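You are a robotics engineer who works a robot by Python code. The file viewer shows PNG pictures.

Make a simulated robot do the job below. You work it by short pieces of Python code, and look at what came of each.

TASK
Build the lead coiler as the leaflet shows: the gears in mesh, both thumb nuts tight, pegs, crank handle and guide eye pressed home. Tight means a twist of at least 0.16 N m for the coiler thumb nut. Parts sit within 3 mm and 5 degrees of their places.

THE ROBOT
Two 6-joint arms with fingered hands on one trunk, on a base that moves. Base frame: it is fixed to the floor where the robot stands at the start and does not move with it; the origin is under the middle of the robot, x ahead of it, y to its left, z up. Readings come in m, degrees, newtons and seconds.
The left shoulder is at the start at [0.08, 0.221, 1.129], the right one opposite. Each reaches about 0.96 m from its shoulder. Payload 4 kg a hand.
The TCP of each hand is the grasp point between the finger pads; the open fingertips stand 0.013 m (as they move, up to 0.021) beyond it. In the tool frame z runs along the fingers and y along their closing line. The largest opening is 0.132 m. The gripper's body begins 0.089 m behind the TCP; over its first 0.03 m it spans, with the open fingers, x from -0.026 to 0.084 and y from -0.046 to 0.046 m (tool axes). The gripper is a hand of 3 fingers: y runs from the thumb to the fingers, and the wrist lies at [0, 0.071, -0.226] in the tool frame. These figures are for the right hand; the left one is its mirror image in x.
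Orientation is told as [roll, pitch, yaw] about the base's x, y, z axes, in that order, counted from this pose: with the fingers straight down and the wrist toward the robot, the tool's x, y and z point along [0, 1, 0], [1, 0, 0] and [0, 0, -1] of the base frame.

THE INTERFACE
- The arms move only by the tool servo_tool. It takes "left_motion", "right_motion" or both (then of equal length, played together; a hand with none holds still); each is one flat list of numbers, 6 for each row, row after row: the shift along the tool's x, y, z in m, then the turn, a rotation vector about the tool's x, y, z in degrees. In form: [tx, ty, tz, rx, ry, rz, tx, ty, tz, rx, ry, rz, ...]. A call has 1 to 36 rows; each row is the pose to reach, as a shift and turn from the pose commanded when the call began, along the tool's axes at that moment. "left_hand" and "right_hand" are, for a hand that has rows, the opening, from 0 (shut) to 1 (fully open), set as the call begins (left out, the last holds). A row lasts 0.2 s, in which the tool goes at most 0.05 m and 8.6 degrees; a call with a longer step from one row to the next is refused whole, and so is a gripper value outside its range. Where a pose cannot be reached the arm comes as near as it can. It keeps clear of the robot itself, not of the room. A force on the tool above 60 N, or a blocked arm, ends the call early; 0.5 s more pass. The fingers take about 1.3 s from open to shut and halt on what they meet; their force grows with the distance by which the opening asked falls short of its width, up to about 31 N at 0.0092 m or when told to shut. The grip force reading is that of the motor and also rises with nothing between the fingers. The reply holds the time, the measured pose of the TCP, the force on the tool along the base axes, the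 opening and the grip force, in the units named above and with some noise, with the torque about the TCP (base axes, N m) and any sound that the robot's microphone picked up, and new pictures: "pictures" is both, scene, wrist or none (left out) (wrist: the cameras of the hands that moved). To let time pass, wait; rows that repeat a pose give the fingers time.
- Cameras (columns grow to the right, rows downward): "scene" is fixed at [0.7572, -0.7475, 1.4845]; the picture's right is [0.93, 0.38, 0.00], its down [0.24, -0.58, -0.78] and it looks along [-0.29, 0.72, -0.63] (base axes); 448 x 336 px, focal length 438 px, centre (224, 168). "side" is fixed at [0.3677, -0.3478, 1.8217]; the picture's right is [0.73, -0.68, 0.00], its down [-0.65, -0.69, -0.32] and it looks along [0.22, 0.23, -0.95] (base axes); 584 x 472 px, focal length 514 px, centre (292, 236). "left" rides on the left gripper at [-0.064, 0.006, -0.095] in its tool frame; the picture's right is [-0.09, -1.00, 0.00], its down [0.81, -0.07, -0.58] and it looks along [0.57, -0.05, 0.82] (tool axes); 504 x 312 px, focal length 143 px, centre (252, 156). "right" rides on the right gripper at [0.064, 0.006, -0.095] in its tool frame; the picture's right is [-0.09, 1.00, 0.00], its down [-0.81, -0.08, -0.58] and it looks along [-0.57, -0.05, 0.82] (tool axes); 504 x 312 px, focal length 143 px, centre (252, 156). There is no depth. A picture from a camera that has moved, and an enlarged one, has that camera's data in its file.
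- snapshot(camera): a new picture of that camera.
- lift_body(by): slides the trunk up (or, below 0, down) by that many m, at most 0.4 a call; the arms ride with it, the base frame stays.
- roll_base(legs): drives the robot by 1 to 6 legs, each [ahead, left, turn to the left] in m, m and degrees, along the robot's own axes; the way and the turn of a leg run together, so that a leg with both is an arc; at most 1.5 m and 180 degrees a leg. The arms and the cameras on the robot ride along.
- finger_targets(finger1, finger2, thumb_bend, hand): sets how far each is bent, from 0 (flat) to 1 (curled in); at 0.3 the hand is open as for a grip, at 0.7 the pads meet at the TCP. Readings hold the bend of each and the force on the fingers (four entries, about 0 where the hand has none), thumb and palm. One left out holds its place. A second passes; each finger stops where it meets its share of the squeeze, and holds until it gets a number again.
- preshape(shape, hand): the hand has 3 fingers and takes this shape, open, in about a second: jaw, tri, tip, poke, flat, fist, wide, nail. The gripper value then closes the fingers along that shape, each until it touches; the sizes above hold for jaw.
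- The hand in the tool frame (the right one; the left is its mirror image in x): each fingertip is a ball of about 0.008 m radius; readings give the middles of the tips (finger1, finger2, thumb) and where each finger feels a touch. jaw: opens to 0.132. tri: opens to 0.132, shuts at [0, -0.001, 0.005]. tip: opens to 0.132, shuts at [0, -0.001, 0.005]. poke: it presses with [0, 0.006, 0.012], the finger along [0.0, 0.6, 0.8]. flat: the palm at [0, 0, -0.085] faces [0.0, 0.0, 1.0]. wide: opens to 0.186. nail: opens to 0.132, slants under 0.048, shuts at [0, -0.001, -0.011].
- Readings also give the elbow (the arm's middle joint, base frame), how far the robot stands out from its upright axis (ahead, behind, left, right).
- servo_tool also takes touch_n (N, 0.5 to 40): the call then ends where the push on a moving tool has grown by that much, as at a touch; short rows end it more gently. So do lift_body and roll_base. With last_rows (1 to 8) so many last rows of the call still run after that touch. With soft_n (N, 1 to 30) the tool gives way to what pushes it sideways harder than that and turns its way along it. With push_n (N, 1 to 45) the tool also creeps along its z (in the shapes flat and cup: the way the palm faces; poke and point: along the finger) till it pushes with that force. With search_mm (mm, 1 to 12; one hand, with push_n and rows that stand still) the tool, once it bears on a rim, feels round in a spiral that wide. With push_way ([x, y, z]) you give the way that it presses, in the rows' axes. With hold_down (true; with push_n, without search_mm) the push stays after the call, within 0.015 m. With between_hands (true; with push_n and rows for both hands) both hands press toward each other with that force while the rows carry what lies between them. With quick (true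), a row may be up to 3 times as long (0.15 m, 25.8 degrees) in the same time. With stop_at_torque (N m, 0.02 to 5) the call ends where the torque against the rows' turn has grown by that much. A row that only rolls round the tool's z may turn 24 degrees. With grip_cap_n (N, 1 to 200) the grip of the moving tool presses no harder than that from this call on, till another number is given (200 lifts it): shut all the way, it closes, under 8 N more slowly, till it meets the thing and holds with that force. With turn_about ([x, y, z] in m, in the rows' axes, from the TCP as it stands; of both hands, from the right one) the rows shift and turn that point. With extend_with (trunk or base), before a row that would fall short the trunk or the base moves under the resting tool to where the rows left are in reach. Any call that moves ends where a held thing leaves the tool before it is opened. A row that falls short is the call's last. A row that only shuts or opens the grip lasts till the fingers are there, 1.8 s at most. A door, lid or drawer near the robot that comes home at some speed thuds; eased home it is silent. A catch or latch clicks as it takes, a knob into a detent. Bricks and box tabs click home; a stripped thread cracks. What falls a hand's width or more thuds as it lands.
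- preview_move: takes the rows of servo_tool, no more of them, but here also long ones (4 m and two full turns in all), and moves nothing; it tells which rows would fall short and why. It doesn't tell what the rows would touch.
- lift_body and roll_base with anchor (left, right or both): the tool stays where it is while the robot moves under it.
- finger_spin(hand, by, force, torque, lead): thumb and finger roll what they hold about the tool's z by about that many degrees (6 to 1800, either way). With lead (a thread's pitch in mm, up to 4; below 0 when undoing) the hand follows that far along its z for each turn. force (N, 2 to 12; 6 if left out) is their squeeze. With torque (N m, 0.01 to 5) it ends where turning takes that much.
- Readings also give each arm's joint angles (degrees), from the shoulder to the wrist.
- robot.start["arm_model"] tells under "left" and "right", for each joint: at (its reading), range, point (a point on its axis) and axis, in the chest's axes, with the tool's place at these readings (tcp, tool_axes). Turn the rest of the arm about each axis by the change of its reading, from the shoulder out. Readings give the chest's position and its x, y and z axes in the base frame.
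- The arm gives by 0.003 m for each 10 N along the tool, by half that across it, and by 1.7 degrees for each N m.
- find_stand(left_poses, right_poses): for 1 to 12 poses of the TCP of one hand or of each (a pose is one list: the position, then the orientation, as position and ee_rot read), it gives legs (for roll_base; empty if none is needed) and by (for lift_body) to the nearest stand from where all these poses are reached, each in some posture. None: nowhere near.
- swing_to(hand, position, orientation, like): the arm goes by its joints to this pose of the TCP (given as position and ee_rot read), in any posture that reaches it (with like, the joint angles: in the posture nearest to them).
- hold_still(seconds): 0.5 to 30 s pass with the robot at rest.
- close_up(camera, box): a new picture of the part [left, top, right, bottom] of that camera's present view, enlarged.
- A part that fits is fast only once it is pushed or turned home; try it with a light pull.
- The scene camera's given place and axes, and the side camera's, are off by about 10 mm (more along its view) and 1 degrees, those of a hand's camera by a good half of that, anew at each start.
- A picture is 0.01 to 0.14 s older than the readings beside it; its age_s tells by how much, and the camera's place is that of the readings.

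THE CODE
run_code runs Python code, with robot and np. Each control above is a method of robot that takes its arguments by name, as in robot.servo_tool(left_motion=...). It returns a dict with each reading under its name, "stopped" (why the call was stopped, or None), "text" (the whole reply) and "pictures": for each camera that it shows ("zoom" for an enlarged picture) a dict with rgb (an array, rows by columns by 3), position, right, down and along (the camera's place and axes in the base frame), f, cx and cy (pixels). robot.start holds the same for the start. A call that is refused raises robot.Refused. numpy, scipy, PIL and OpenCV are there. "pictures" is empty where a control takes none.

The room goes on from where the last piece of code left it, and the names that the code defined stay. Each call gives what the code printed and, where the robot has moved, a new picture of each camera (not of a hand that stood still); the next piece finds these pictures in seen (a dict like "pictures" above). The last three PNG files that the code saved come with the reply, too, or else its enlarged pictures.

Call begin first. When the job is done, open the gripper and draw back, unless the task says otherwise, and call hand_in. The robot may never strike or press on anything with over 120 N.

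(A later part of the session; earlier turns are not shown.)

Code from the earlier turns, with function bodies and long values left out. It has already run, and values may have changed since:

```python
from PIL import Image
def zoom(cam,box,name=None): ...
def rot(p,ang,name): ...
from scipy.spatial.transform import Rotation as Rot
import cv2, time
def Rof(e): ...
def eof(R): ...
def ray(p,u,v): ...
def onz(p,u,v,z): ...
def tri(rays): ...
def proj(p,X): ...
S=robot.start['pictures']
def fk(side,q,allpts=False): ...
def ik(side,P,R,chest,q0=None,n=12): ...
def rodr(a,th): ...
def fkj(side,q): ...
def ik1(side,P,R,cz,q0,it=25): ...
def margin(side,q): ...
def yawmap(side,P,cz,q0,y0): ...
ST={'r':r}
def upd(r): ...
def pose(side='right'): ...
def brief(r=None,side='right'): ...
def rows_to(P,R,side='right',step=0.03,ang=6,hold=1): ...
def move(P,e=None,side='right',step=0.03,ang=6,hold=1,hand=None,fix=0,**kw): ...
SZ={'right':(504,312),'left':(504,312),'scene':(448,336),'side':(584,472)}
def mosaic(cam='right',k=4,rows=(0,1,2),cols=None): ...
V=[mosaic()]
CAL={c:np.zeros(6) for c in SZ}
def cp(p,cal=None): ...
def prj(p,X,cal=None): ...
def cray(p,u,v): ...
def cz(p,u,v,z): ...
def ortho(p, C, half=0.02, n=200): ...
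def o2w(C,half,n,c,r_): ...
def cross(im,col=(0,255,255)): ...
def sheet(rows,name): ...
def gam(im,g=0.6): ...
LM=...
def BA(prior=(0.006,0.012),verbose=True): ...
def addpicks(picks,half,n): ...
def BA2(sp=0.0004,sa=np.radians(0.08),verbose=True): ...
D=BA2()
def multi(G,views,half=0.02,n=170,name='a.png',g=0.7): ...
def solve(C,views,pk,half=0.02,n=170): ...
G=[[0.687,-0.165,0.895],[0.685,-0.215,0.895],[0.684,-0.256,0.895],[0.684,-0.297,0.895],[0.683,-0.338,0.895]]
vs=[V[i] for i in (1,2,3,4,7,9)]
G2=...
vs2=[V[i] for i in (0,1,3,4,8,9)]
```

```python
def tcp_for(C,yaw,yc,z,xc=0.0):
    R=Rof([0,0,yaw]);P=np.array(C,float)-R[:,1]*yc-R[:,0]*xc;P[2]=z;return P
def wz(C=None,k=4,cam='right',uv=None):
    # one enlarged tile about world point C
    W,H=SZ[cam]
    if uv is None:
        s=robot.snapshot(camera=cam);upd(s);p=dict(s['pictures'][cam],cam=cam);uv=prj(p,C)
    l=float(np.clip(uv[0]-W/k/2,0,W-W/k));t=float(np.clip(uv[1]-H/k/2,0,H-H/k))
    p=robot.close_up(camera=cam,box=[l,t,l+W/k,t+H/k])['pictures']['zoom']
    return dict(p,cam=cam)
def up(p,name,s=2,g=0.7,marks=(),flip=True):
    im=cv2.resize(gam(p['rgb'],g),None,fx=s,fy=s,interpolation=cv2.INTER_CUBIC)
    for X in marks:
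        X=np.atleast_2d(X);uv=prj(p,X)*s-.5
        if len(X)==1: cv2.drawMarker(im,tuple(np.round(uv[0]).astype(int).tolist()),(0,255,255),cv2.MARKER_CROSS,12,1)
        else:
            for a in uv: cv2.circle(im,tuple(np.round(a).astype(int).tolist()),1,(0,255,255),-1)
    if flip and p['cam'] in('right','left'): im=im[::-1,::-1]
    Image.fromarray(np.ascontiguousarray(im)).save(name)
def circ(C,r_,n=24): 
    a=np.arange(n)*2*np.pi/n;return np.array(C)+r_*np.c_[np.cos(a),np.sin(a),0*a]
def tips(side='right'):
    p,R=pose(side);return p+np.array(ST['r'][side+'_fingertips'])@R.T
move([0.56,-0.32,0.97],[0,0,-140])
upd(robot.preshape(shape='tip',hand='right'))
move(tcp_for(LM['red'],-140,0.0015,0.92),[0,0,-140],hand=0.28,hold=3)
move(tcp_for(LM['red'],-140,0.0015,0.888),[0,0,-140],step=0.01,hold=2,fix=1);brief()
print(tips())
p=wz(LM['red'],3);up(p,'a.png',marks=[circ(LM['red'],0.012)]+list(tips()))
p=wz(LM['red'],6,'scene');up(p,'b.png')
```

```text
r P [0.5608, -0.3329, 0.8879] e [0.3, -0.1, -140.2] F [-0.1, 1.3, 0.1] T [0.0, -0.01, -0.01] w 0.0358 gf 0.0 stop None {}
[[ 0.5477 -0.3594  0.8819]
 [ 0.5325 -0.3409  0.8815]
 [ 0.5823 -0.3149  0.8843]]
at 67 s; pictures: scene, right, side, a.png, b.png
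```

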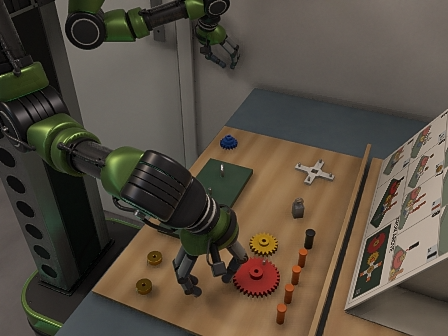

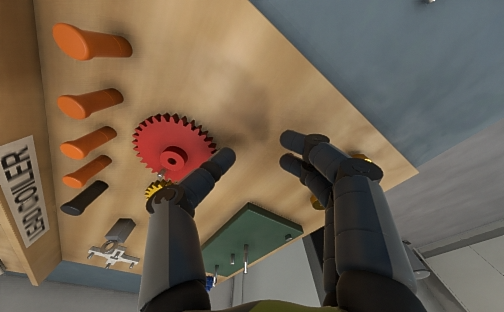

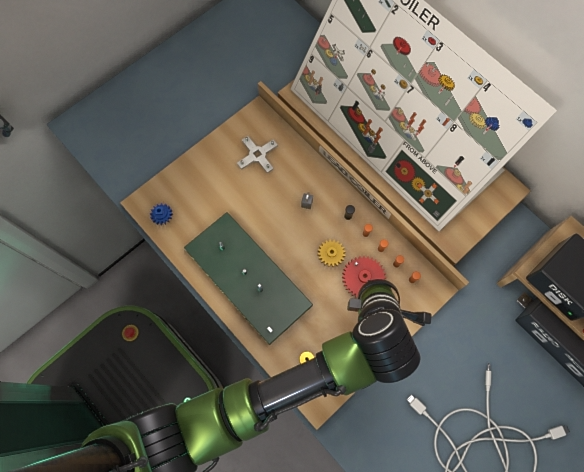

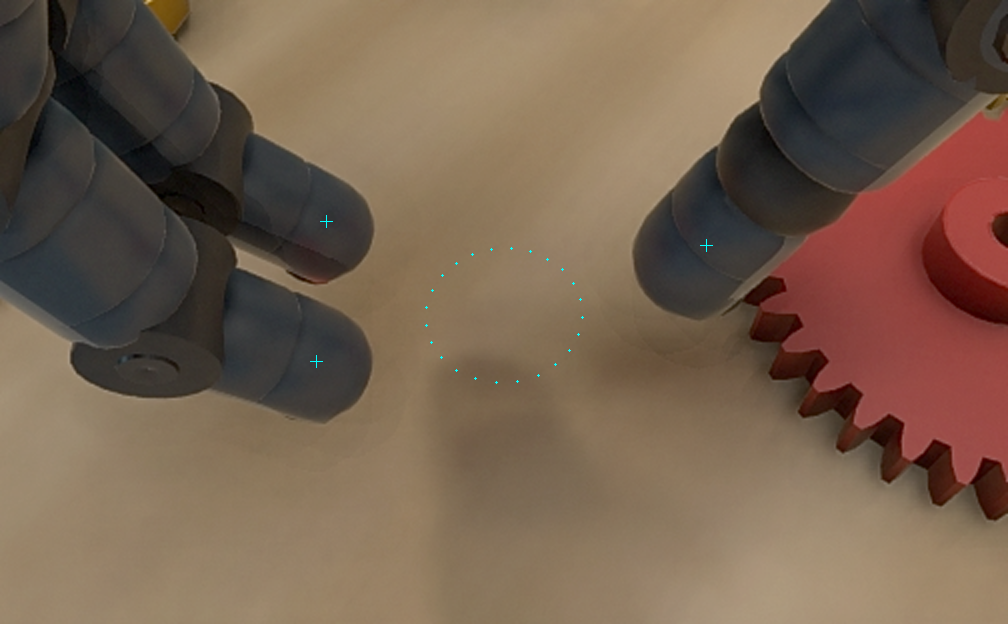

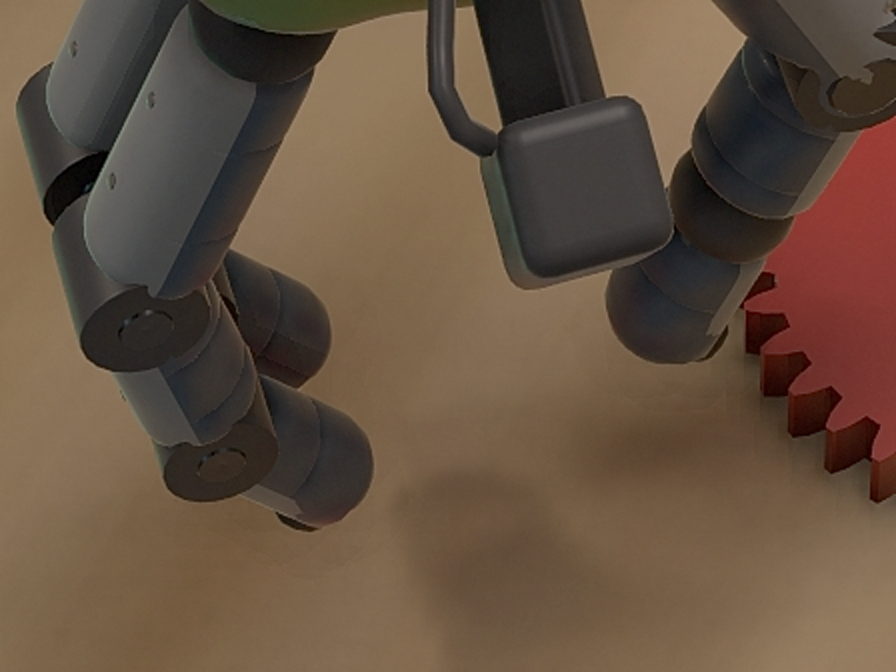

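```python
print(ST['r']['text'])
p,_=pose();move([p[0],p[1],0.96],hold=2)
move([0.60,-0.28,0.96],[0,0,-140],hold=3);brief()
v=mosaic()
Image.fromarray(gam(ortho(v,np.array([0.58,-0.25,0.861]),0.16,1000))).save('a.png')
a=S['side']['rgb'].astype(int);b=robot.snapshot(camera='side')['pictures']['side']['rgb'].astype(int)
Image.fromarray(np.clip(np.abs(a-b)*3,0,255).astype(np.uint8)).save('b.png')
```

```text
clock: 67.1
left_position: [0.2834, 0.4273, 0.9099]
left_ee_rot: [21.3, -19.4, -3.8]
left_force: [0.1, -0.2, 0.0]
left_wrist_torque: [0.02, 0.03, 0.0]
left_width: 0.0184
left_finger_force: 0.2
left_shape: jaw
left_bend: [0.64, 0.64, 0.64]
left_finger forces: [0.0, 0.0, 0.0, 0.0, 0.0, 0.0]
left_fingertips: [[-0.0119, 0.0165, 0.0051], [0.0123, 0.0174, 0.005], [0.0002, -0.0184, 0.004]]
left_joint angles: [33.1, -22.8, 0.0, 128.1, -28.4, -110.9, -34.9]
left_elbow: [-0.0124, 0.1632, 1.0771]
right_position: [0.5608, -0.3329, 0.8879]
right_ee_rot: [0.3, -0.1, -140.2]
right_force: [-0.1, 1.3, 0.1]
right_wrist_torque: [0.0, -0.01, -0.01]
right_width: 0.0358
right_finger_force: 0.0
right_shape: tip
right_bend: [0.58, 0.58, 0.59]
right_finger forces: [0.0, 0.0, 0.0, 0.1, 0.0, 0.1]
right_fingertips: [[0.0119, 0.027, 0.0061], [-0.012, 0.0268, 0.0064], [-0.0001, -0.028, 0.0036]]
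right_joint angles: [20.1, 11.2, 0.0, 91.5, 34.0, -81.4, 121.4]
right_elbow: [0.1824, -0.2587, 1.0768]
right joints allow a turn about the tool's z of: [40.0, -60.0]
trunk travel left (down, up): [-0.691, 0.149]
robot x, y, heading: [0.001, -0.0029, 0.1]
stands out: [0.62, 0.29, 0.451, 0.44]
chest position: [0.002, -0.001, 1.4379]
chest axes: [[1.0, 0.0, -0.0015], [0.0, 1.0, 0.0002], [0.0015, -0.0002, 1.0]]
r P [0.5995, -0.2805, 0.9608] e [-0.1, 0.0, -140.0] F [0.02, 0.1, -0.03] T [0.03, 0.01, 0.0] w 0.0357 gf 0.0 stop None {}
at 70 s; pictures: scene, right, side, a.png, b.png
```

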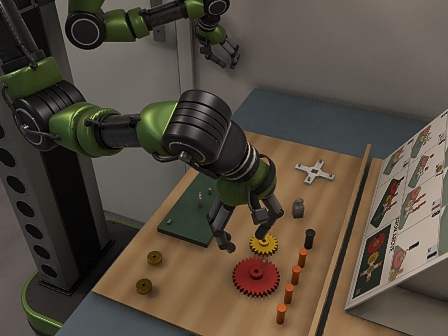

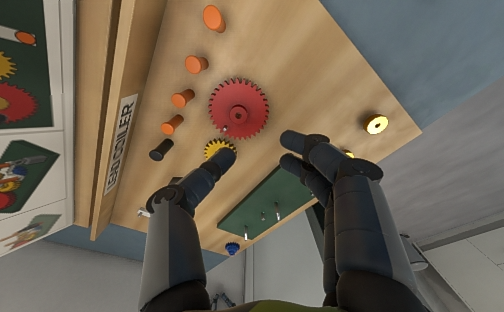

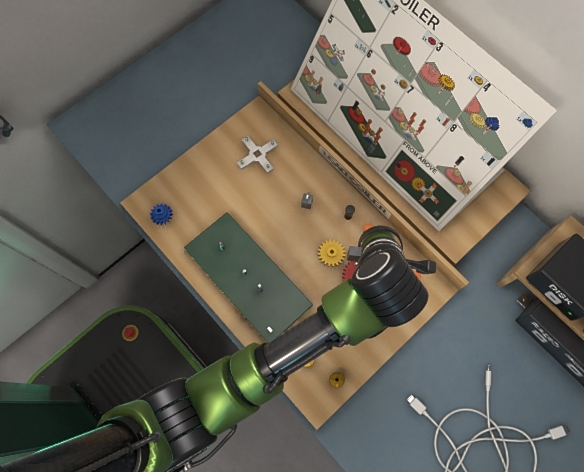

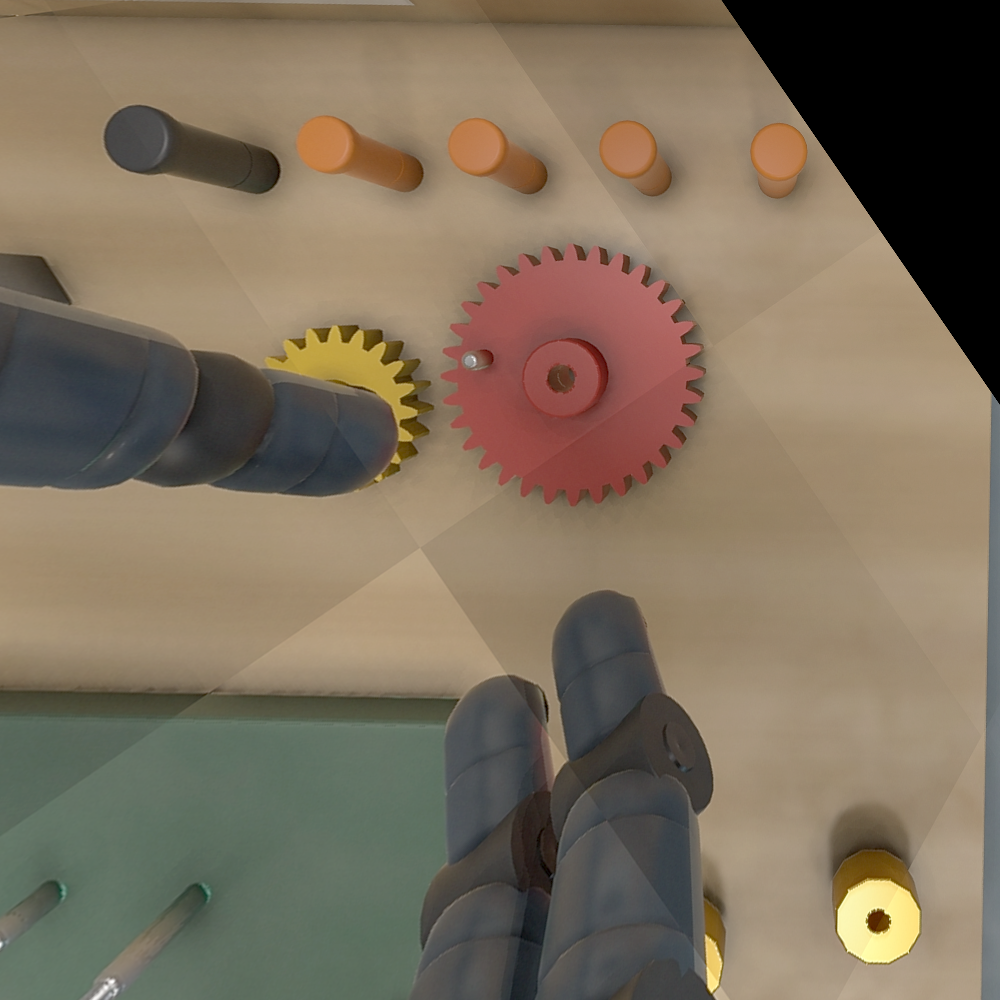

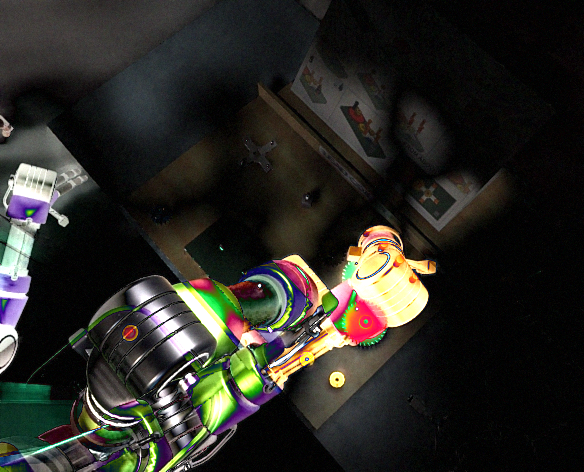

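```python
LM['red']=np.array([0.62,-0.2734,0.871])
move(tcp_for(LM['red'],-140,0.0015,0.92),[0,0,-140],hold=2)
move(tcp_for(LM['red'],-140,0.0015,0.890),[0,0,-140],step=0.01,hold=2,fix=1);brief()
p=wz(LM['red'],3);up(p,'a.png',marks=[circ(LM['red'],0.012)]+list(tips()))
```

```text
r P [0.6214, -0.2736, 0.8886] e [0.1, -0.2, -140.0] F [0.4, 0.7, -0.2] T [-0.01, 0.01, 0.0] w 0.0357 gf 0.0 stop None {}
at 72 s; pictures: scene, right, side, a.png
```

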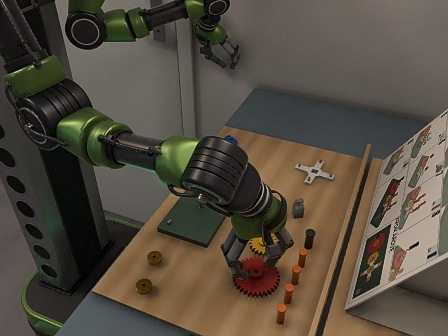

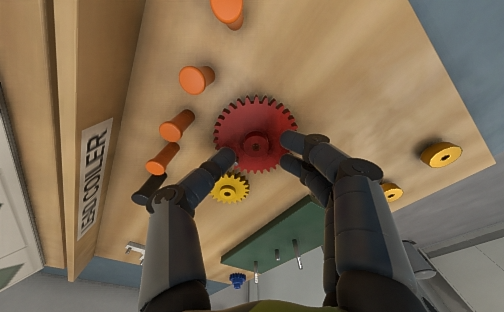

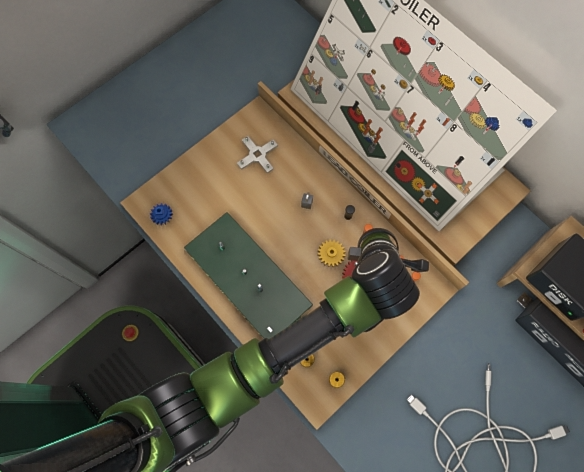

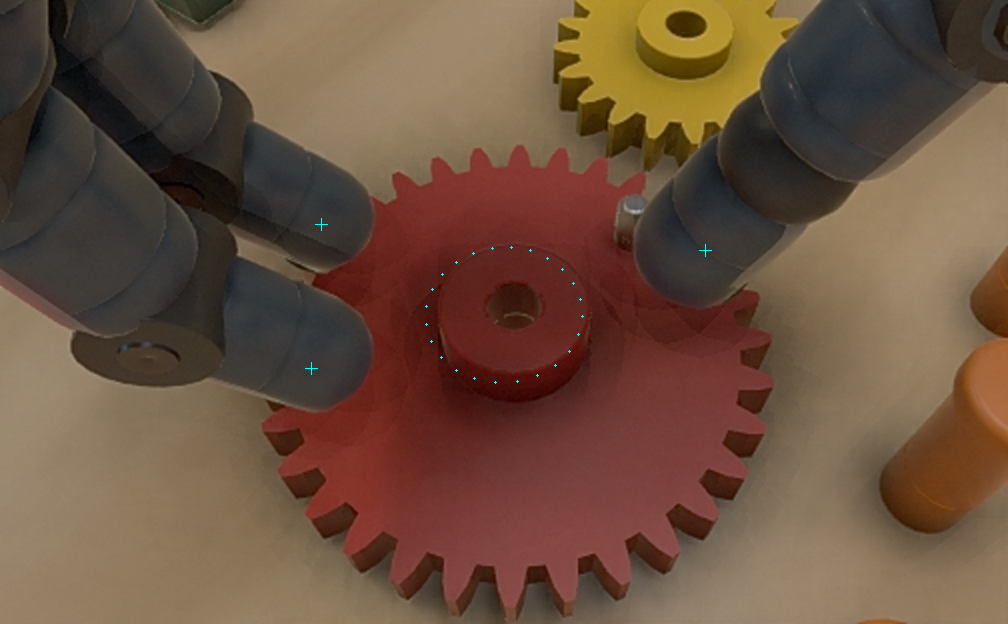

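```python
def tile(cam='right',box=(210,120,294,172)):
    return dict(robot.close_up(camera=cam,box=list(box))['pictures']['zoom'],cam=cam)
ref=tile();g0=cv2.cvtColor(ref['rgb'],cv2.COLOR_RGB2GRAY).astype(np.float32)
u0=prj(ref,LM['red']);p0,R0_=pose();print(u0)
cu,cv_=int(u0[0]),int(u0[1]);T=g0[cv_-45:cv_+65,cu-85:cu+65]
acc=np.zeros(3)
for d in [(0,0,0),(0.001,0,0),(-0.001,0,0),(0,0.002,0),(0,-0.002,0),(0,0,-0.01),(0,0,0.01),(0.0005,0,0),(0.0005,0,0),(-0.001,0,0),(0,0,-0.02),(0,0,0.02)]:
    r=upd(robot.servo_tool(right_motion=(list(d)+[0,0,0])*3));acc+=d
    t=tile();g=cv2.cvtColor(t['rgb'],cv2.COLOR_RGB2GRAY).astype(np.float32)
    m=cv2.matchTemplate(g,T,cv2.TM_CCOEFF_NORMED);_,mx,_,loc=cv2.minMaxLoc(m)
    uv=np.array([loc[0]-(cu-85),loc[1]-(cv_-45)])+u0
    X=cz(ref,*uv,0.871)
    print('cmd',acc*1000,'read',(R0_.T@(pose()[0]-p0)*1000).round(1),np.array(r['right_ee_rot']),'image',(R0_.T@(LM['red']-X)*1000).round(2),round(mx,2))
```

```text
[286.1596 157.3757]
cmd [0. 0. 0.] read [-0.1 -0.1 -0.1] [   0.2   -0.2 -140. ] image [-0.18 -0.01 -0.  ] 0.93
cmd [1. 0. 0.] read [ 0.3  0.3 -0.3] [   0.2   -0.2 -140. ] image [0.15 0.32 0.  ] 0.92
cmd [0. 0. 0.] read [-1.3  0.6 -2.2] [   0.2   -0.2 -140. ] image [-0.38  0.28  0.  ] 0.96
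cmd [0. 2. 0.] read [-1.1  2.4 -0.2] [   0.2   -0.2 -139.9] image [-0.79  2.55  0.01] 0.88
cmd [0. 0. 0.] read [-2.  -0.4 -2.3] [   0.2   -0.2 -140. ] image [-0.4   0.43  0.  ] 0.88
cmd [  0.   0. -10.] read [ -2.4  -1.2 -10.7] [   0.2   -0.2 -140. ] image [-5.41  0.05 -0.01] 0.61
cmd [0. 0. 0.] read [-1.6  0.4 -1.1] [   0.2   -0.2 -139.9] image [-0.72  0.1  -0.  ] 0.91
cmd [0.5 0.  0. ] read [-0.1  0.  -1.2] [   0.2   -0.2 -140. ] image [-0.13 -0.47 -0.  ] 0.92
cmd [1. 0. 0.] read [-0.1  0.  -1.2] [   0.2   -0.2 -140. ] image [-0.13 -0.47 -0.  ] 0.92
cmd [0. 0. 0.] read [-0.2 -0.  -1.2] [   0.2   -0.2 -140. ] image [-0.15 -0.32 -0.  ] 0.9
cmd [  0.   0. -20.] read [ -1.8   0.5 -21.7] [   0.4   -0.1 -140. ] image [-10.2   -0.32  -0.02] 0.5
cmd [0. 0. 0.] read [-2.2  0.5 -0.9] [   0.3   -0.2 -140. ] image [-0.58  0.42  0.  ] 0.94
at 81 s; pictures: scene, side, 230_zoom.png, 232_zoom.png, 234_zoom.png
```

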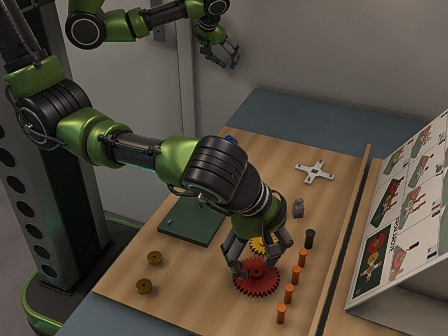

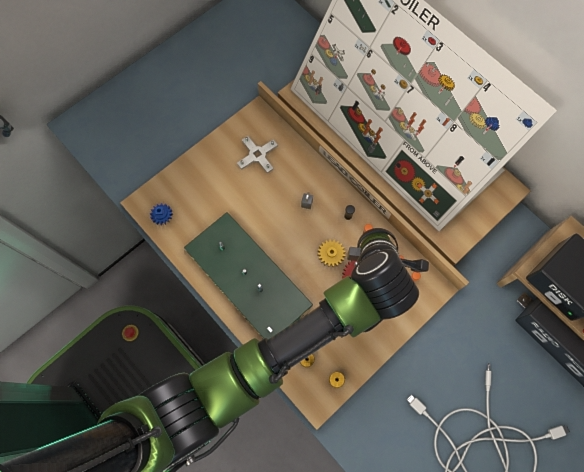

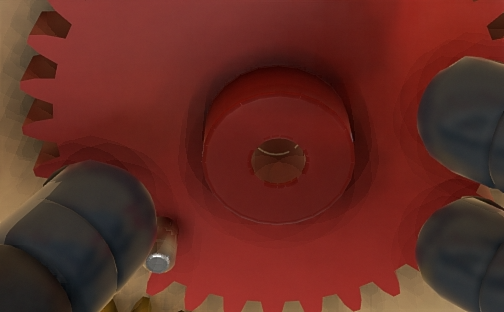

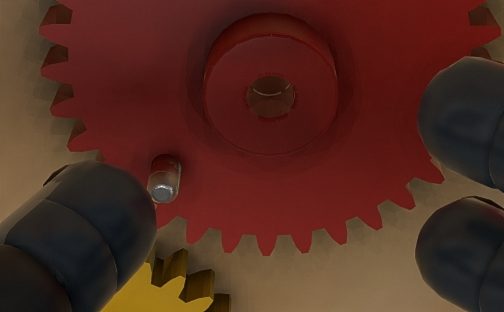

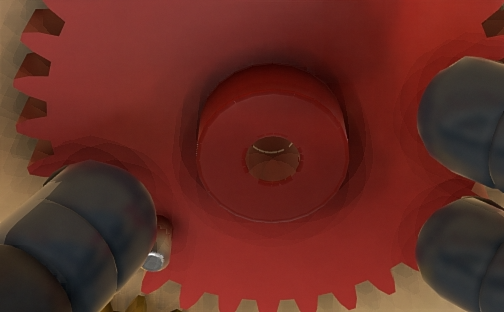

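```python
from scipy import ndimage as ndi
def fitc(p,C,radii,srch=0.004,arc=None,res=0.0001,ret=False):
    # centre of concentric circles on the level plane through C
    half=max(radii)+srch+0.002;n=int(2*half/res)//2*2;half=n*res/2
    im=ortho(p,np.array(C),half,n);f=cv2.GaussianBlur(np.log(im.astype(np.float32)+12),(0,0),1.8)
    gx=cv2.Sobel(f,cv2.CV_32F,1,0);gy=cv2.Sobel(f,cv2.CV_32F,0,1)
    m=int(srch/res);sc=np.zeros((2*m+1,2*m+1))
    for r_ in radii:
        for a in np.arange(72)*np.pi/36:
            ca,sa=np.cos(a),np.sin(a);cx_=n/2-.5+r_/res*ca;cy_=n/2-.5+r_/res*sa
            A=cv2.getRectSubPix(gx,(2*m+1,2*m+1),(cx_,cy_));B=cv2.getRectSubPix(gy,(2*m+1,2*m+1),(cx_,cy_))
            rad=np.linalg.norm(A*ca+B*sa,axis=2);tan=np.linalg.norm(-A*sa+B*ca,axis=2)
            sc+=np.sqrt(np.clip(rad-tan,0,0.6))
    sc=cv2.GaussianBlur(sc,(0,0),1.0);i,j=np.unravel_index(sc.argmax(),sc.shape)
    X=np.array([C[0]-(i-m)*res,C[1]-(j-m)*res,C[2]])
    return (X,sc.max()/72/len(radii)) if ret else X
CM={}
def setcmd(side='right'): CM[side]=tuple(a.copy() for a in pose(side))
def go(P=None,e=None,side='right',d=None,step=0.03,ang=6,hold=1,hand=None,quiet=True,**kw):
    # like move, but counted from the tracked commanded pose
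    p0,r0=CM[side]
    P=p0+np.array(d,float) if d is not None else (p0 if P is None else np.array(P,float))
    R=r0 if e is None else (Rof(e) if np.ndim(e)==1 else e)
    dd=r0.T@(P-p0);w=Rot.from_matrix(r0.T@R).as_rotvec(degrees=True)
    n=int(min(36-hold,max(1,np.ceil(np.linalg.norm(dd)/step-1e-6),np.ceil(np.linalg.norm(w)/ang))))
    rows=[np.r_[dd*k/n,w*k/n] for k in range(1,n+1)]+[np.r_[dd,w]]*hold
    a={side+'_motion':np.concatenate(rows).tolist()}
    if hand is not None:a[side+'_hand']=hand
    r=upd(robot.servo_tool(**a,**kw));pm,rm=pose(side)
    if r['stopped'] or 'push_n' in kw or 'soft_n' in kw:
        CM[side]=(pm,R if Rot.from_matrix(rm.T@R).magnitude()<0.01 else rm)
        if r['stopped']:print('STOP:',r['stopped'])
    else:
        CM[side]=(P,R)
        if np.linalg.norm(pm-P)>0.003: print('OFF by',(pm-P)*1000)
    ex=[l for l in r['text'].split('\n') if not l.startswith(('left','right_','clock','trunk','robot x','stands','chest','at ','right joints'))]
    if ex and not r['stopped']: print(ex)
    return r
def rel(X,side='right'):
    p,R=pose(side);return R.T@(np.array(X)-p)
setcmd();CM['right']=(CM['right'][0],Rof(ST['r']['right_ee_rot']))
t=wz(LM['red'],4);X=fitc(t,LM['red'],[0.0042,0.012]);print(X,rel(X)*1000)
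up(t,'a.png',marks=[circ(X,0.012),circ(X,0.0042,12)])
dt=rel(X)-np.array([0,0.0015,0]);dt[2]=0
go(d=pose()[1]@dt,e=[0,0,-140]);brief()
r=go(d=[0,0,-0.02],step=0.001,touch_n=2);brief();print(r['right_finger forces'],r['right_fingertips'])
t=wz(LM['red'],4);X=fitc(t,LM['red'],[0.0042,0.012]);print(X,rel(X)*1000)
up(t,'b.png',marks=[circ(X,0.012),circ(X,0.0042,12)])
```

```text
[ 0.6214 -0.2721  0.871 ] [ 0.907  -1.572  18.4996]
r P [0.6239, -0.2714, 0.889] e [0.1, 0.4, -139.9] F [0.1, -0.7, 1.0] T [0.02, 0.01, 0.0] w 0.0357 gf 0.2 stop None {}
STOP: stopped in row 15 (right hand): the force on the tool changed by as much as was asked; the commanded pose now lies on the row's line, as far along as the tool got
r P [0.624, -0.2731, 0.8771] e [0.1, 0.4, -140.0] F [0.2, -0.3, -0.6] T [0.02, 0.02, 0.03] w 0.0372 gf 0.0 stop stopped in row 15 (right hand): the force on the tool changed by as much as was asked; the commanded pose now lies on the row's line, as far along as the tool got {}
[0.0, 0.0, 0.0, 0.0, 0.0, 0.1] [[0.0125, 0.0258, 0.0053], [-0.0109, 0.026, 0.0045], [-0.0001, -0.028, 0.0036]]
[ 0.6205 -0.2715  0.871 ] [-3.486   1.6952  6.0822]
at 85 s; pictures: scene, right, side, a.png, b.png
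```

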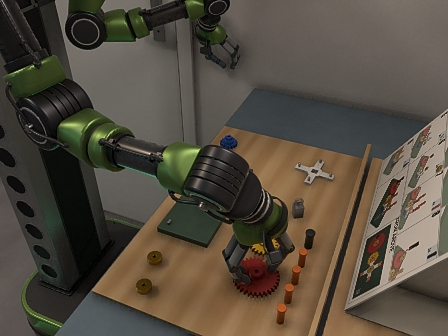

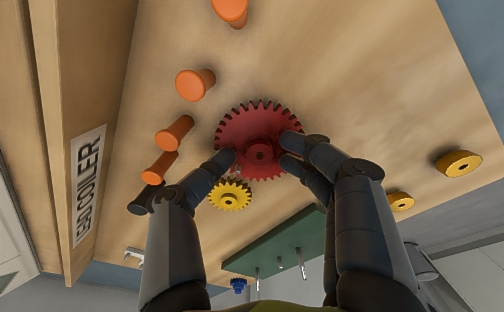

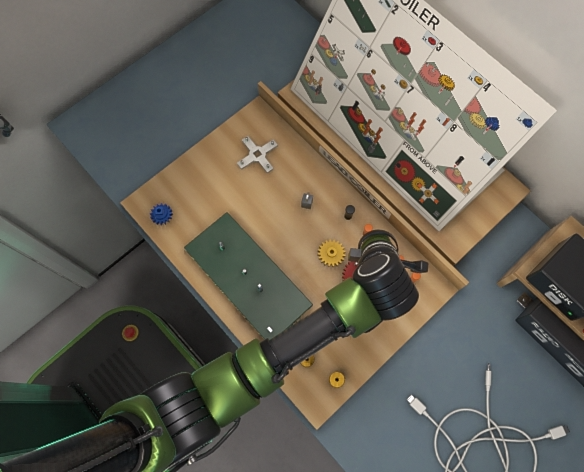

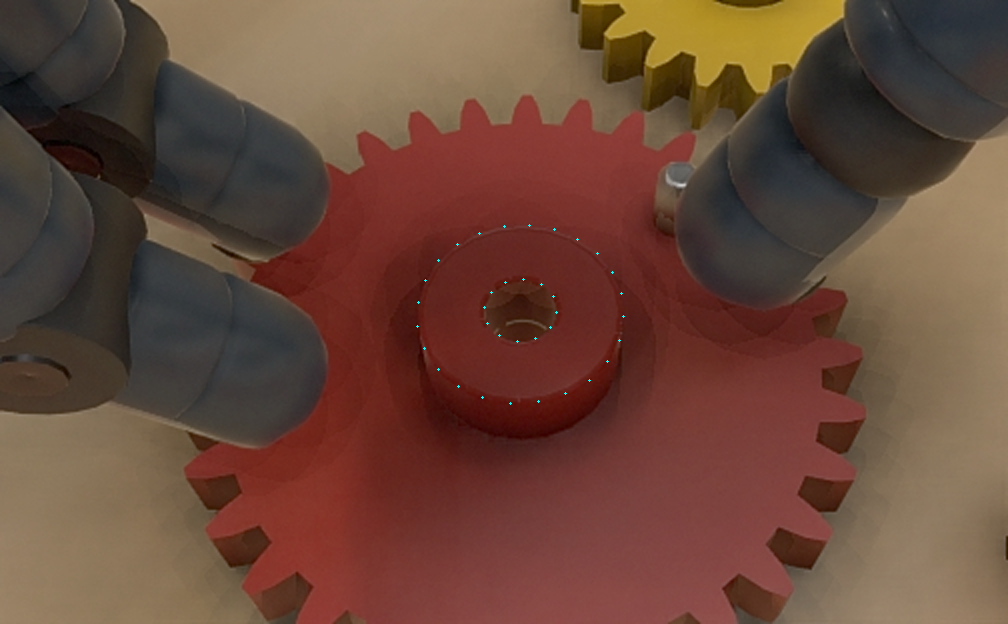

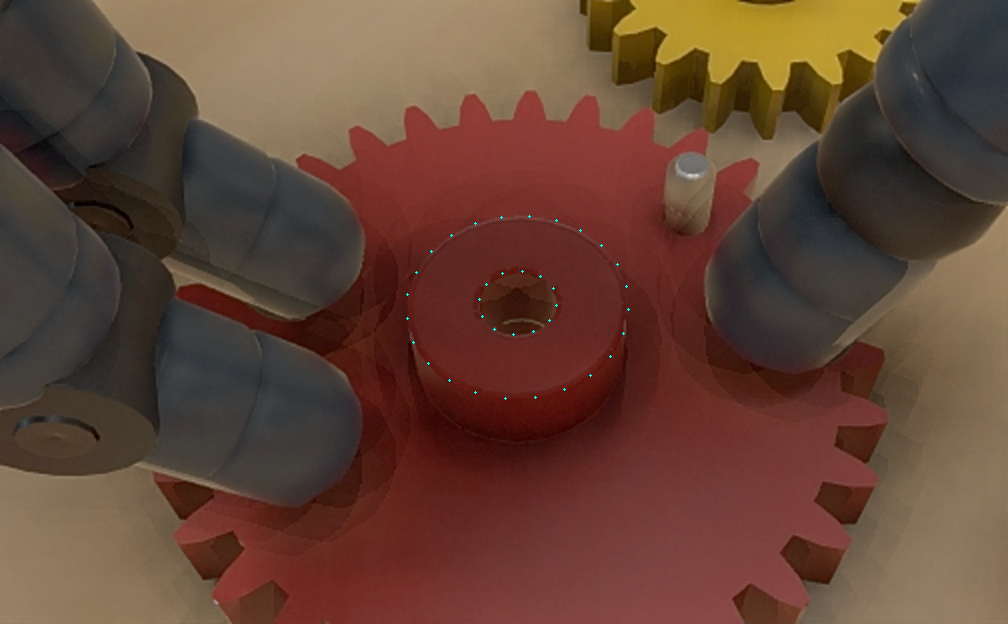

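```python
def center(C,radii,want=(0,0.0015),tol=0.0006,it=4,k=4,show=None):
    for i in range(it):
        t=wz(C,k);X,s=fitc(t,C,radii,ret=True);dt=rel(X)[:2]-np.array(want)
        print('seen',X,'rel',rel(X)*1000,'score',round(s,2))
        if np.linalg.norm(dt)<tol or i==it-1: break
        d=pose()[1][:,:2]@dt;d[2]=0
        go(d=d,hold=2);C=X
    if show: up(t,show,marks=[circ(X,r_) for r_ in radii])
    return X
go(d=[0,0,0.002])
X=center(np.array([0.6205,-0.2715,0.871]),[0.0042,0.0118]);brief()
r=go(d=[0,0,-0.008],step=0.0005,touch_n=2.5);brief();print(r['right_finger forces'],r['right_fingertips'])
r=go(hand=0,grip_cap_n=15,hold=6);brief();print(r['right_finger forces'],r['right_fingertips'])
t=wz(X,4);X=fitc(t,X,[0.0042,0.0118]);print(X,rel(X)*1000)
up(t,'b.png',marks=[circ(X,0.012),circ(X,0.0042,12)])
```

```text
seen [ 0.6214 -0.2736  0.871 ] rel [-0.1385  2.7086  8.1764] score 0.51
seen [ 0.622 -0.273  0.871] rel [1.1332 1.8115 7.5865] score 0.5
seen [ 0.6195 -0.2713  0.871 ] rel [-3.7265  3.1021  9.1668] score 0.52
seen [ 0.6201 -0.2721  0.871 ] rel [0.2175 0.1261 8.4992] score 0.53
r P [0.62, -0.2719, 0.8795] e [0.0, 0.5, -140.0] F [0.07, -0.02, 0.09] T [0.02, -0.02, -0.02] w 0.0372 gf 0.0 stop None {}
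STOP: stopped in row 10 (right hand): the force on the tool changed by as much as was asked; the commanded pose now lies on the row's line, as far along as the tool got
r P [0.6192, -0.2711, 0.8772] e [0.1, 0.4, -140.0] F [0.4, 0.5, 1.0] T [-0.01, 0.02, 0.02] w 0.0353 gf 0.1 stop stopped in row 10 (right hand): the force on the tool changed by as much as was asked; the commanded pose now lies on the row's line, as far along as the tool got {}
[0.6, 0.6, 0.1, 0.1, 0.0, 0.0] [[0.0119, 0.0262, 0.0058], [-0.0126, 0.026, 0.0057], [-0.0001, -0.028, 0.0036]]
r P [0.619, -0.2714, 0.8758] e [0.1, 0.4, -140.0] F [-0.29, -0.1, 1.65] T [-0.04, 0.01, 0.0] w 0.0147 gf 10.3 stop None {}
[8.3, 3.8, 0.1, 0.0, 8.7, 0.0] [[0.0122, 0.0142, 0.0052], [-0.0116, 0.0079, 0.0058], [0.0003, -0.0183, 0.0034]]
[ 0.6208 -0.2743  0.871 ] [3.3702 0.5187 4.8024]
at 92 s; pictures: scene, right, side, b.png
```

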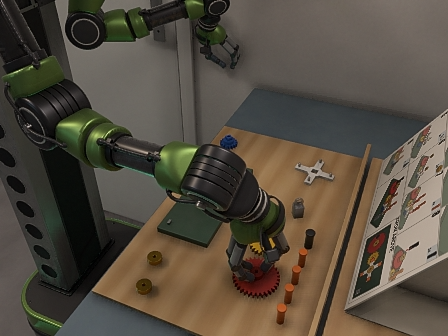

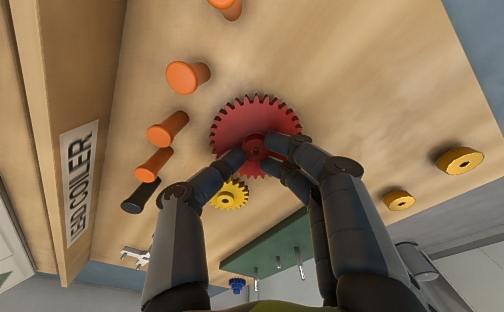

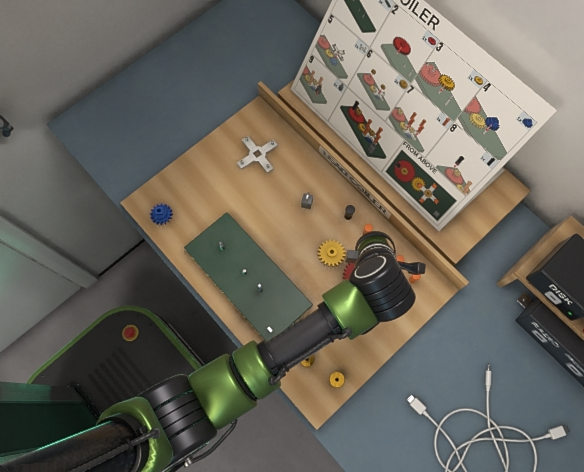

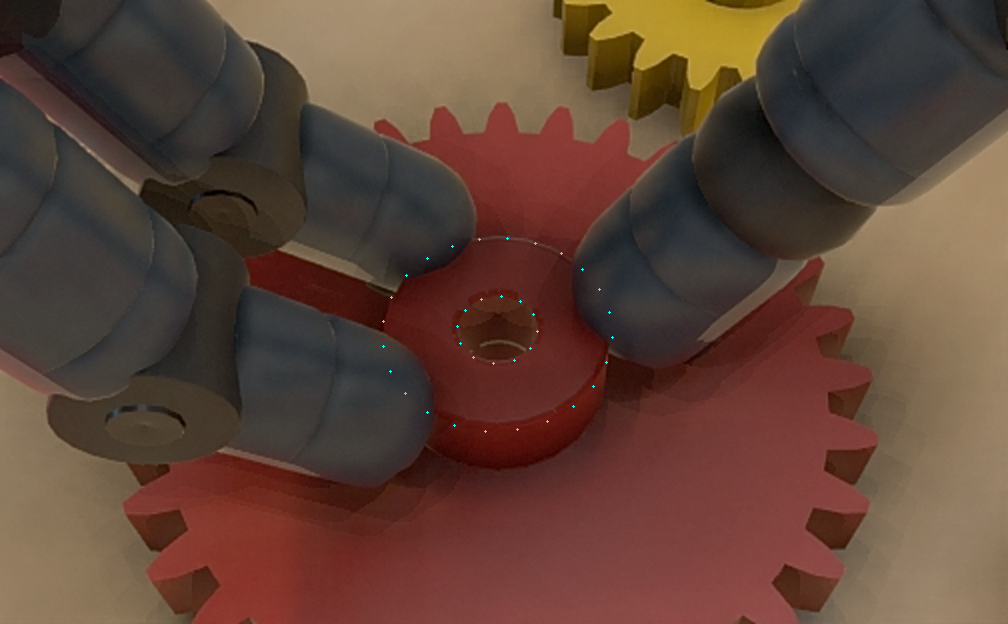

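```python
r=go(d=[0,0,0.012],step=0.003,hold=3);brief();print(r['right_finger forces'],r['right_fingertips'])
r=go(d=[0,0,0.04],step=0.008,hold=5);brief();print(r['right_finger forces'],r['right_fingertips'])
p_,R_=pose();C=p_+R_@np.array([0.0034,0.0005,0.0048])
t=wz(C,3);X=fitc(t,C,[0.0042,0.0118]);print(X,rel(X)*1000)
up(t,'a.png',marks=[circ(X,0.012),circ(X,0.0042,12),circ(X-[0,0,0.010],0.0425,72)])
p=wz(C,6,'scene');up(p,'b.png')
```

```text
r P [0.6203, -0.2714, 0.8871] e [0.0, 0.5, -140.0] F [-0.01, 0.33, -0.56] T [-0.03, -0.01, 0.0] w 0.014 gf 10.3 stop None {}
[6.5, 3.7, 0.0, 0.0, 8.7, 0.0] [[0.0122, 0.0142, 0.0052], [-0.0116, 0.0079, 0.0058], [0.0003, -0.0183, 0.0034]]
r P [0.6187, -0.2718, 0.9283] e [0.0, 0.5, -140.0] F [-0.25, -0.04, -0.71] T [0.02, -0.02, 0.0] w 0.014 gf 15.1 stop None {}
[9.7, 4.3, 0.0, 0.0, 12.3, 0.1] [[0.0122, 0.0142, 0.0052], [-0.012, 0.0068, 0.0026], [0.0003, -0.0183, 0.0034]]
[ 0.6204 -0.2734  0.9235] [ 2.3399 -0.259   4.8066]
at 96 s; pictures: scene, right, side, a.png, b.png
```

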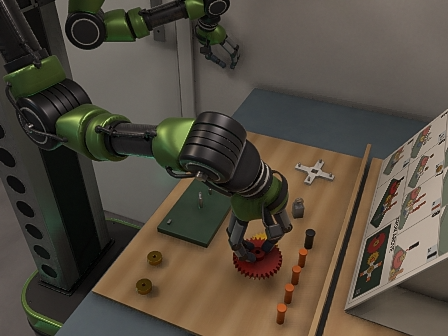

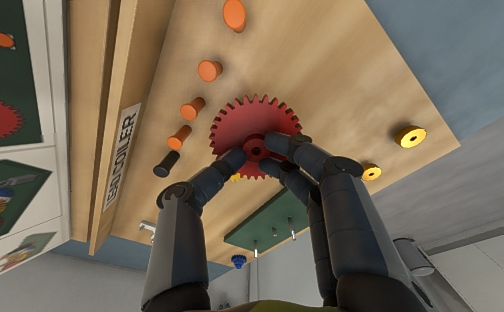

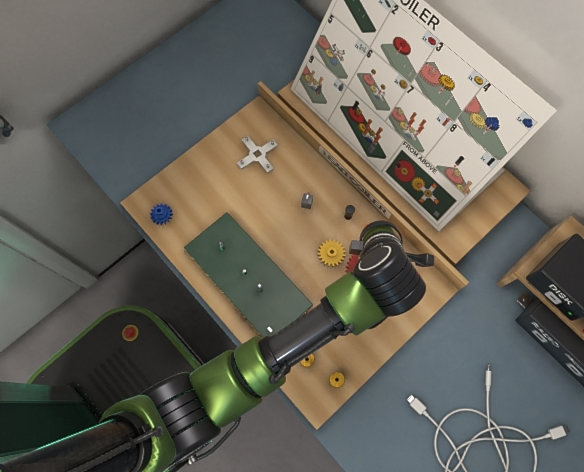

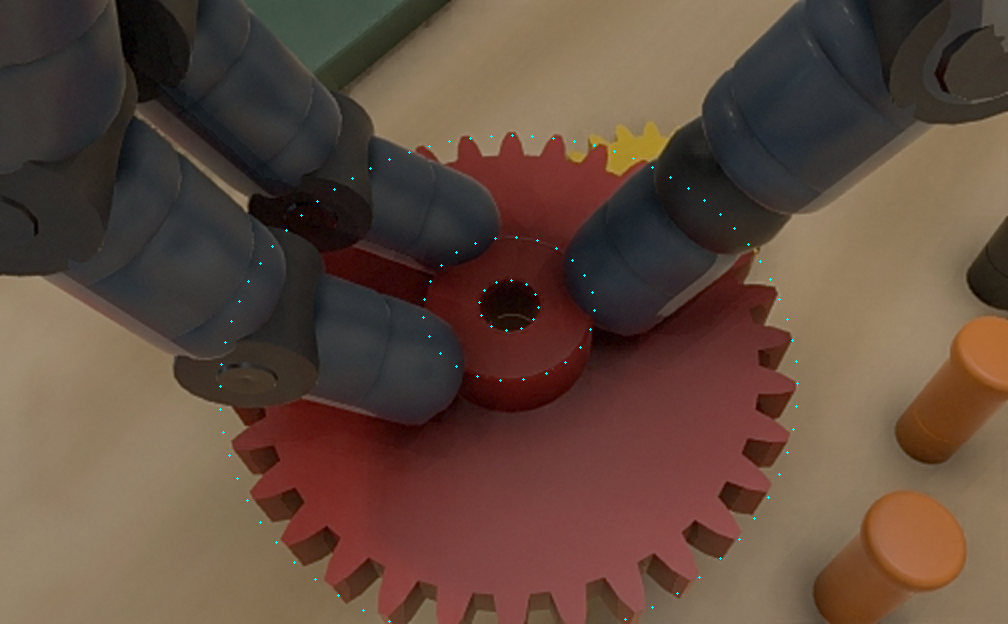

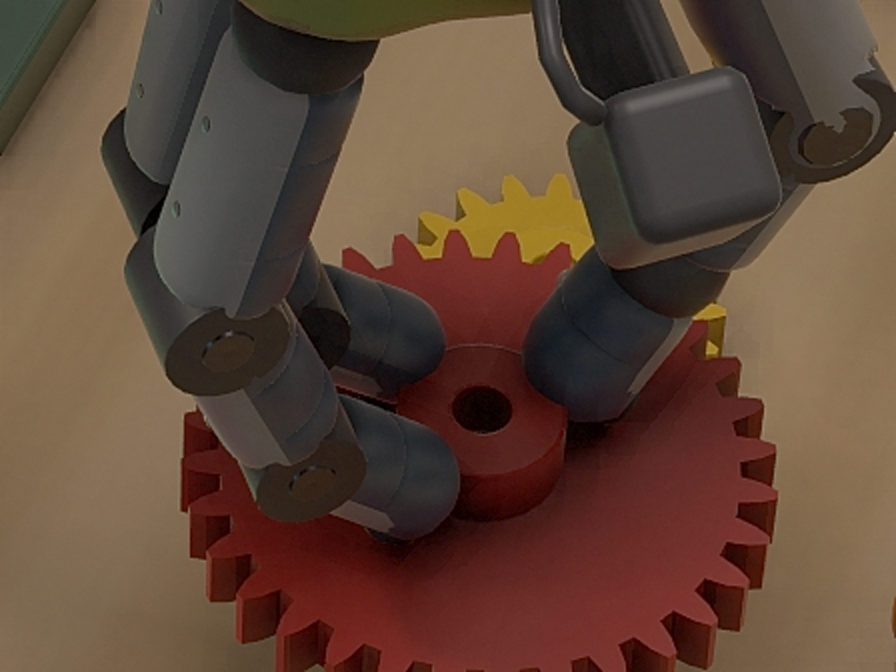

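```python
CL=np.array([-0.064,0.006,-0.095]);tgt=np.array([0.46,-0.11,0.89])
res=[]
q_now=ST['r']['left_joint angles']
for C0 in [(0.25,-0.05,0.905),(0.25,0.02,0.905)]:
  C0=np.array(C0)
  for az in (-60,-40,-20,0,20):
    for el in (0,-20,-40):
      for rl in range(0,360,30):
        z=np.array([np.cos(np.radians(el))*np.cos(np.radians(az)),np.cos(np.radians(el))*np.sin(np.radians(az)),np.sin(np.radians(el))])
        x=np.array([0,0,-1.]);x-=z*(x@z);x/=np.linalg.norm(x);x=rodr(z,np.radians(rl))@x
        R=np.c_[x,np.cross(z,x),z];P=C0-R@CL
        d=R.T@(tgt-C0);d/=np.linalg.norm(d)
        u=252+143*(d@[-0.09,-1,0])/(d@[0.57,-0.05,0.82]);v_=156+143*(d@[0.81,-0.07,-0.58])/(d@[0.57,-0.05,0.82])
        if not(100<u<400 and 25<v_<95 and d@[0.57,-0.05,0.82]>0): continue
        for q0 in (q_now,[-20,-10,0,90,0,-30,0],[-20,-10,0,90,0,30,90],[-20,-10,0,90,0,30,-90]):
            q=ik1('left',P,R,1.437,q0)
            if q is not None and margin('left',q)>15:
                ps=fkj('left',q)[3]+[0,0,1.437]
                res.append((margin('left',q),C0,az,el,rl,P,eof(R),q,u,v_,ps[2],ps[4]));break
res.sort(key=lambda a:-a[0])
for a in res[:14]: print(round(a[0]),a[1],a[2:5],a[5].round(3),a[6].round(0),a[7].round(0),round(a[8]),round(a[9]),a[10].round(2),a[11].round(2))
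```

```text
solution.py:74: UserWarning: Gimbal lock detected. Setting third angle to zero since it is not possible to uniquely determine all angles.
42 [0.25  0.02  0.905] (-40, 0, 0) [ 0.319 -0.046  0.841] [-90.   0.  50.] [-31. -24.   0.  77. 118. -58. -46.] 227 65 [-0.02  0.28  1.08] [0.19 0.15 0.84]
42 [ 0.25  -0.05   0.905] (-20, 0, 30) [ 0.348 -0.057  0.847] [-90. -30.  70.] [-62. -24.   0.  85.  30.  11.  39.] 246 73 [0.02 0.33 1.08] [0.16 0.08 0.88]
40 [0.25  0.02  0.905] (-20, 0, 0) [ 0.337 -0.018  0.841] [-90.   0.  70.] [-54. -26.   0.  77.  -9.  39.  97.] 285 71 [0.   0.32 1.08] [0.15 0.13 0.84]
40 [ 0.25  -0.05   0.905] (-40, -20, 30) [ 0.32  -0.074  0.818] [-67. -28.  39.] [-44. -26.   0.  96.  60. -37.   2.] 154 42 [-0.02  0.31  1.08] [0.2  0.1  0.93]
39 [ 0.25  -0.05   0.905] (-20, 0, 0) [ 0.337 -0.088  0.841] [-90.   0.  70.] [-68. -18.   0.  73.  13.  36.  79.] 239 68 [0.05 0.29 1.07] [0.15 0.06 0.84]
39 [0.25  0.02  0.905] (-20, 0, 330) [ 0.327 -0.047  0.853] [-90.  30.  70.] [-68. -19.   0.  68.  13.  61. 104.] 273 87 [0.05 0.3  1.07] [0.13 0.09 0.82]
38 [0.25  0.02  0.905] (-40, 0, 30) [ 0.34  -0.021  0.847] [-90. -30.  50.] [-22. -28.   0.  87.  90. -50. -48.] 235 78 [-0.05  0.27  1.09] [0.2  0.17 0.88]
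38 [ 0.25  -0.05   0.905] (-20, 0, 60) [ 0.357 -0.033  0.868] [-90. -60.  70.] [-62. -28.   0.  97. -49. -21.  95.] 255 74 [0.01 0.35 1.09] [0.16 0.08 0.93]
38 [ 0.25  -0.05   0.905] (-20, 0, 90) [ 0.361 -0.022  0.899] [-20. -90.   0.] [-68. -28.   0. 104. -48. -49.  72.] 262 70 [0.02 0.35 1.09] [0.15 0.05 0.97]
37 [0.25  0.02  0.905] (-60, -20, 30) [ 0.308 -0.027  0.818] [-67. -28.  19.] [-14. -25.   0.  95.  58. -78. -26.] 140 49 [-0.04  0.25  1.08] [0.26 0.18 0.93]
37 [ 0.25  -0.05   0.905] (-20, -20, 60) [ 0.34  -0.027  0.838] [-54. -54.  39.] [-58. -29.   0. 105.  -7. -38.  61.] 200 31 [0.   0.35 1.09] [0.17 0.07 0.97]
37 [0.25  0.02  0.905] (-40, 0, 330) [ 0.299 -0.07   0.853] [-90.  30.  50.] [-49. -21.   0.  69. -28.  65. 135.] 224 48 [0.01 0.3  1.07] [0.16 0.12 0.82]
37 [ 0.25  -0.05   0.905] (-20, -20, 90) [ 0.354 -0.02   0.867] [ -0. -70. -20.] [-61. -27.   0. 110. -22. -62.  48.] 202 65 [0.01 0.34 1.09] [0.18 0.04 1.01]
34 [0.25  0.02  0.905] (-40, 0, 60) [ 0.356 -0.001  0.868] [-90. -60.  50.] [-22. -32.   0.  99.  64. -37. -47.] 247 84 [-0.07  0.28  1.1 ] [0.2  0.17 0.93]
at 96 s; pictures: none, as the robot has not moved
```

```python
def lpose(C0,az,el,rl):
    z=np.array([np.cos(np.radians(el))*np.cos(np.radians(az)),np.cos(np.radians(el))*np.sin(np.radians(az)),np.sin(np.radians(el))])
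    x=np.array([0,0,-1.]);x-=z*(x@z);x/=np.linalg.norm(x);x=rodr(z,np.radians(rl))@x
    R=np.c_[x,np.cross(z,x),z];return np.array(C0)-R@CL,R
PL,RL=lpose((0.235,-0.07,0.905),-20,-20,75)
qL=ik1('left',PL,RL,1.437,[-58,-29,0,105,-7,-38,61]);print(PL,eof(RL),qL)
qa=np.array(ST['r']['left_joint angles']);qm=np.array([-60,-24,0,128,-20,-100,20.])
path=[qa+(qm-qa)*s for s in np.linspace(0,1,9)]+[qm+(qL-qm)*s for s in np.linspace(0,1,7)[1:]]
for q in path:
    P,R,J,ps=fkj('left',q);ch=np.array([0.002,0,1.437])
    print(q.round(0),'tcp',(P+ch).round(3),'cam',(P+ch+R@CL).round(2),'wrist',(ps[4]+ch).round(2),'elbow',(ps[2]+ch).round(2))
```

```text
[ 0.3323 -0.0413  0.8515] [-35.4166 -65.1858  18.0763] [-65.9558 -26.597    0.     107.3719 -18.0593 -53.0296  62.2677]
[  33.  -23.    0.  128.  -28. -111.  -35.] tcp [0.282 0.428 0.909] cam [0.26 0.34 0.97] wrist [0.27 0.35 1.13] elbow [-0.01  0.16  1.08]
[  21.  -23.    0.  128.  -27. -110.  -28.] tcp [0.326 0.391 0.913] cam [0.29 0.3  0.97] wrist [0.29 0.3  1.13] elbow [-0.02  0.18  1.08]
[  10.  -23.    0.  128.  -26. -108.  -21.] tcp [0.362 0.345 0.916] cam [0.31 0.26 0.97] wrist [0.31 0.26 1.13] elbow [-0.03  0.2   1.08]
[  -2.  -23.    0.  128.  -25. -107.  -14.] tcp [0.388 0.291 0.92 ] cam [0.32 0.21 0.97] wrist [0.31 0.21 1.13] elbow [-0.03  0.22  1.08]
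[ -13.  -23.    0.  128.  -24. -105.   -7.] tcp [0.402 0.232 0.924] cam [0.33 0.16 0.97] wrist [0.3  0.17 1.13] elbow [-0.03  0.25  1.08]
[ -25.  -24.    0.  128.  -23. -104.   -1.] tcp [0.403 0.17  0.928] cam [0.32 0.11 0.97] wrist [0.28 0.13 1.13] elbow [-0.02  0.27  1.08]
[ -37.  -24.    0.  128.  -22. -103.    6.] tcp [0.392 0.109 0.932] cam [0.3  0.06 0.98] wrist [0.26 0.09 1.13] elbow [-0.01  0.29  1.08]
[ -48.  -24.    0.  128.  -21. -101.   13.] tcp [0.368 0.052 0.935] cam [0.27 0.01 0.98] wrist [0.23 0.05 1.13] elbow [0.   0.31 1.08]
[ -60.  -24.    0.  128.  -20. -100.   20.] tcp [ 0.333 -0.     0.938] cam [ 0.23 -0.03  0.98] wrist [0.19 0.03 1.13] elbow [0.02 0.32 1.08]
[-61. -24.   0. 125. -20. -92.  27.] tcp [ 0.339 -0.011  0.925] cam [ 0.24 -0.04  0.97] wrist [0.19 0.03 1.1 ] elbow [0.02 0.33 1.08]
[-62. -25.   0. 121. -19. -84.  34.] tcp [ 0.343 -0.021  0.912] cam [ 0.24 -0.05  0.95] wrist [0.18 0.03 1.08] elbow [0.02 0.33 1.08]
[-63. -25.   0. 118. -19. -77.  41.] tcp [ 0.344 -0.029  0.898] cam [ 0.24 -0.06  0.94] wrist [0.18 0.03 1.06] elbow [0.02 0.33 1.08]
[-64. -26.   0. 114. -19. -69.  48.] tcp [ 0.342 -0.035  0.883] cam [ 0.24 -0.06  0.93] wrist [0.17 0.03 1.04] elbow [0.02 0.34 1.08]
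[-65. -26.   0. 111. -18. -61.  55.] tcp [ 0.338 -0.039  0.868] cam [ 0.24 -0.07  0.92] wrist [0.17 0.03 1.01] elbow [0.03 0.34 1.08]
[-66. -27.   0. 107. -18. -53.  62.] tcp [ 0.332 -0.041  0.851] cam [ 0.24 -0.07  0.91] wrist [0.16 0.04 0.99] elbow [0.03 0.34 1.08]
at 96 s; pictures: none, as the robot has not moved
```

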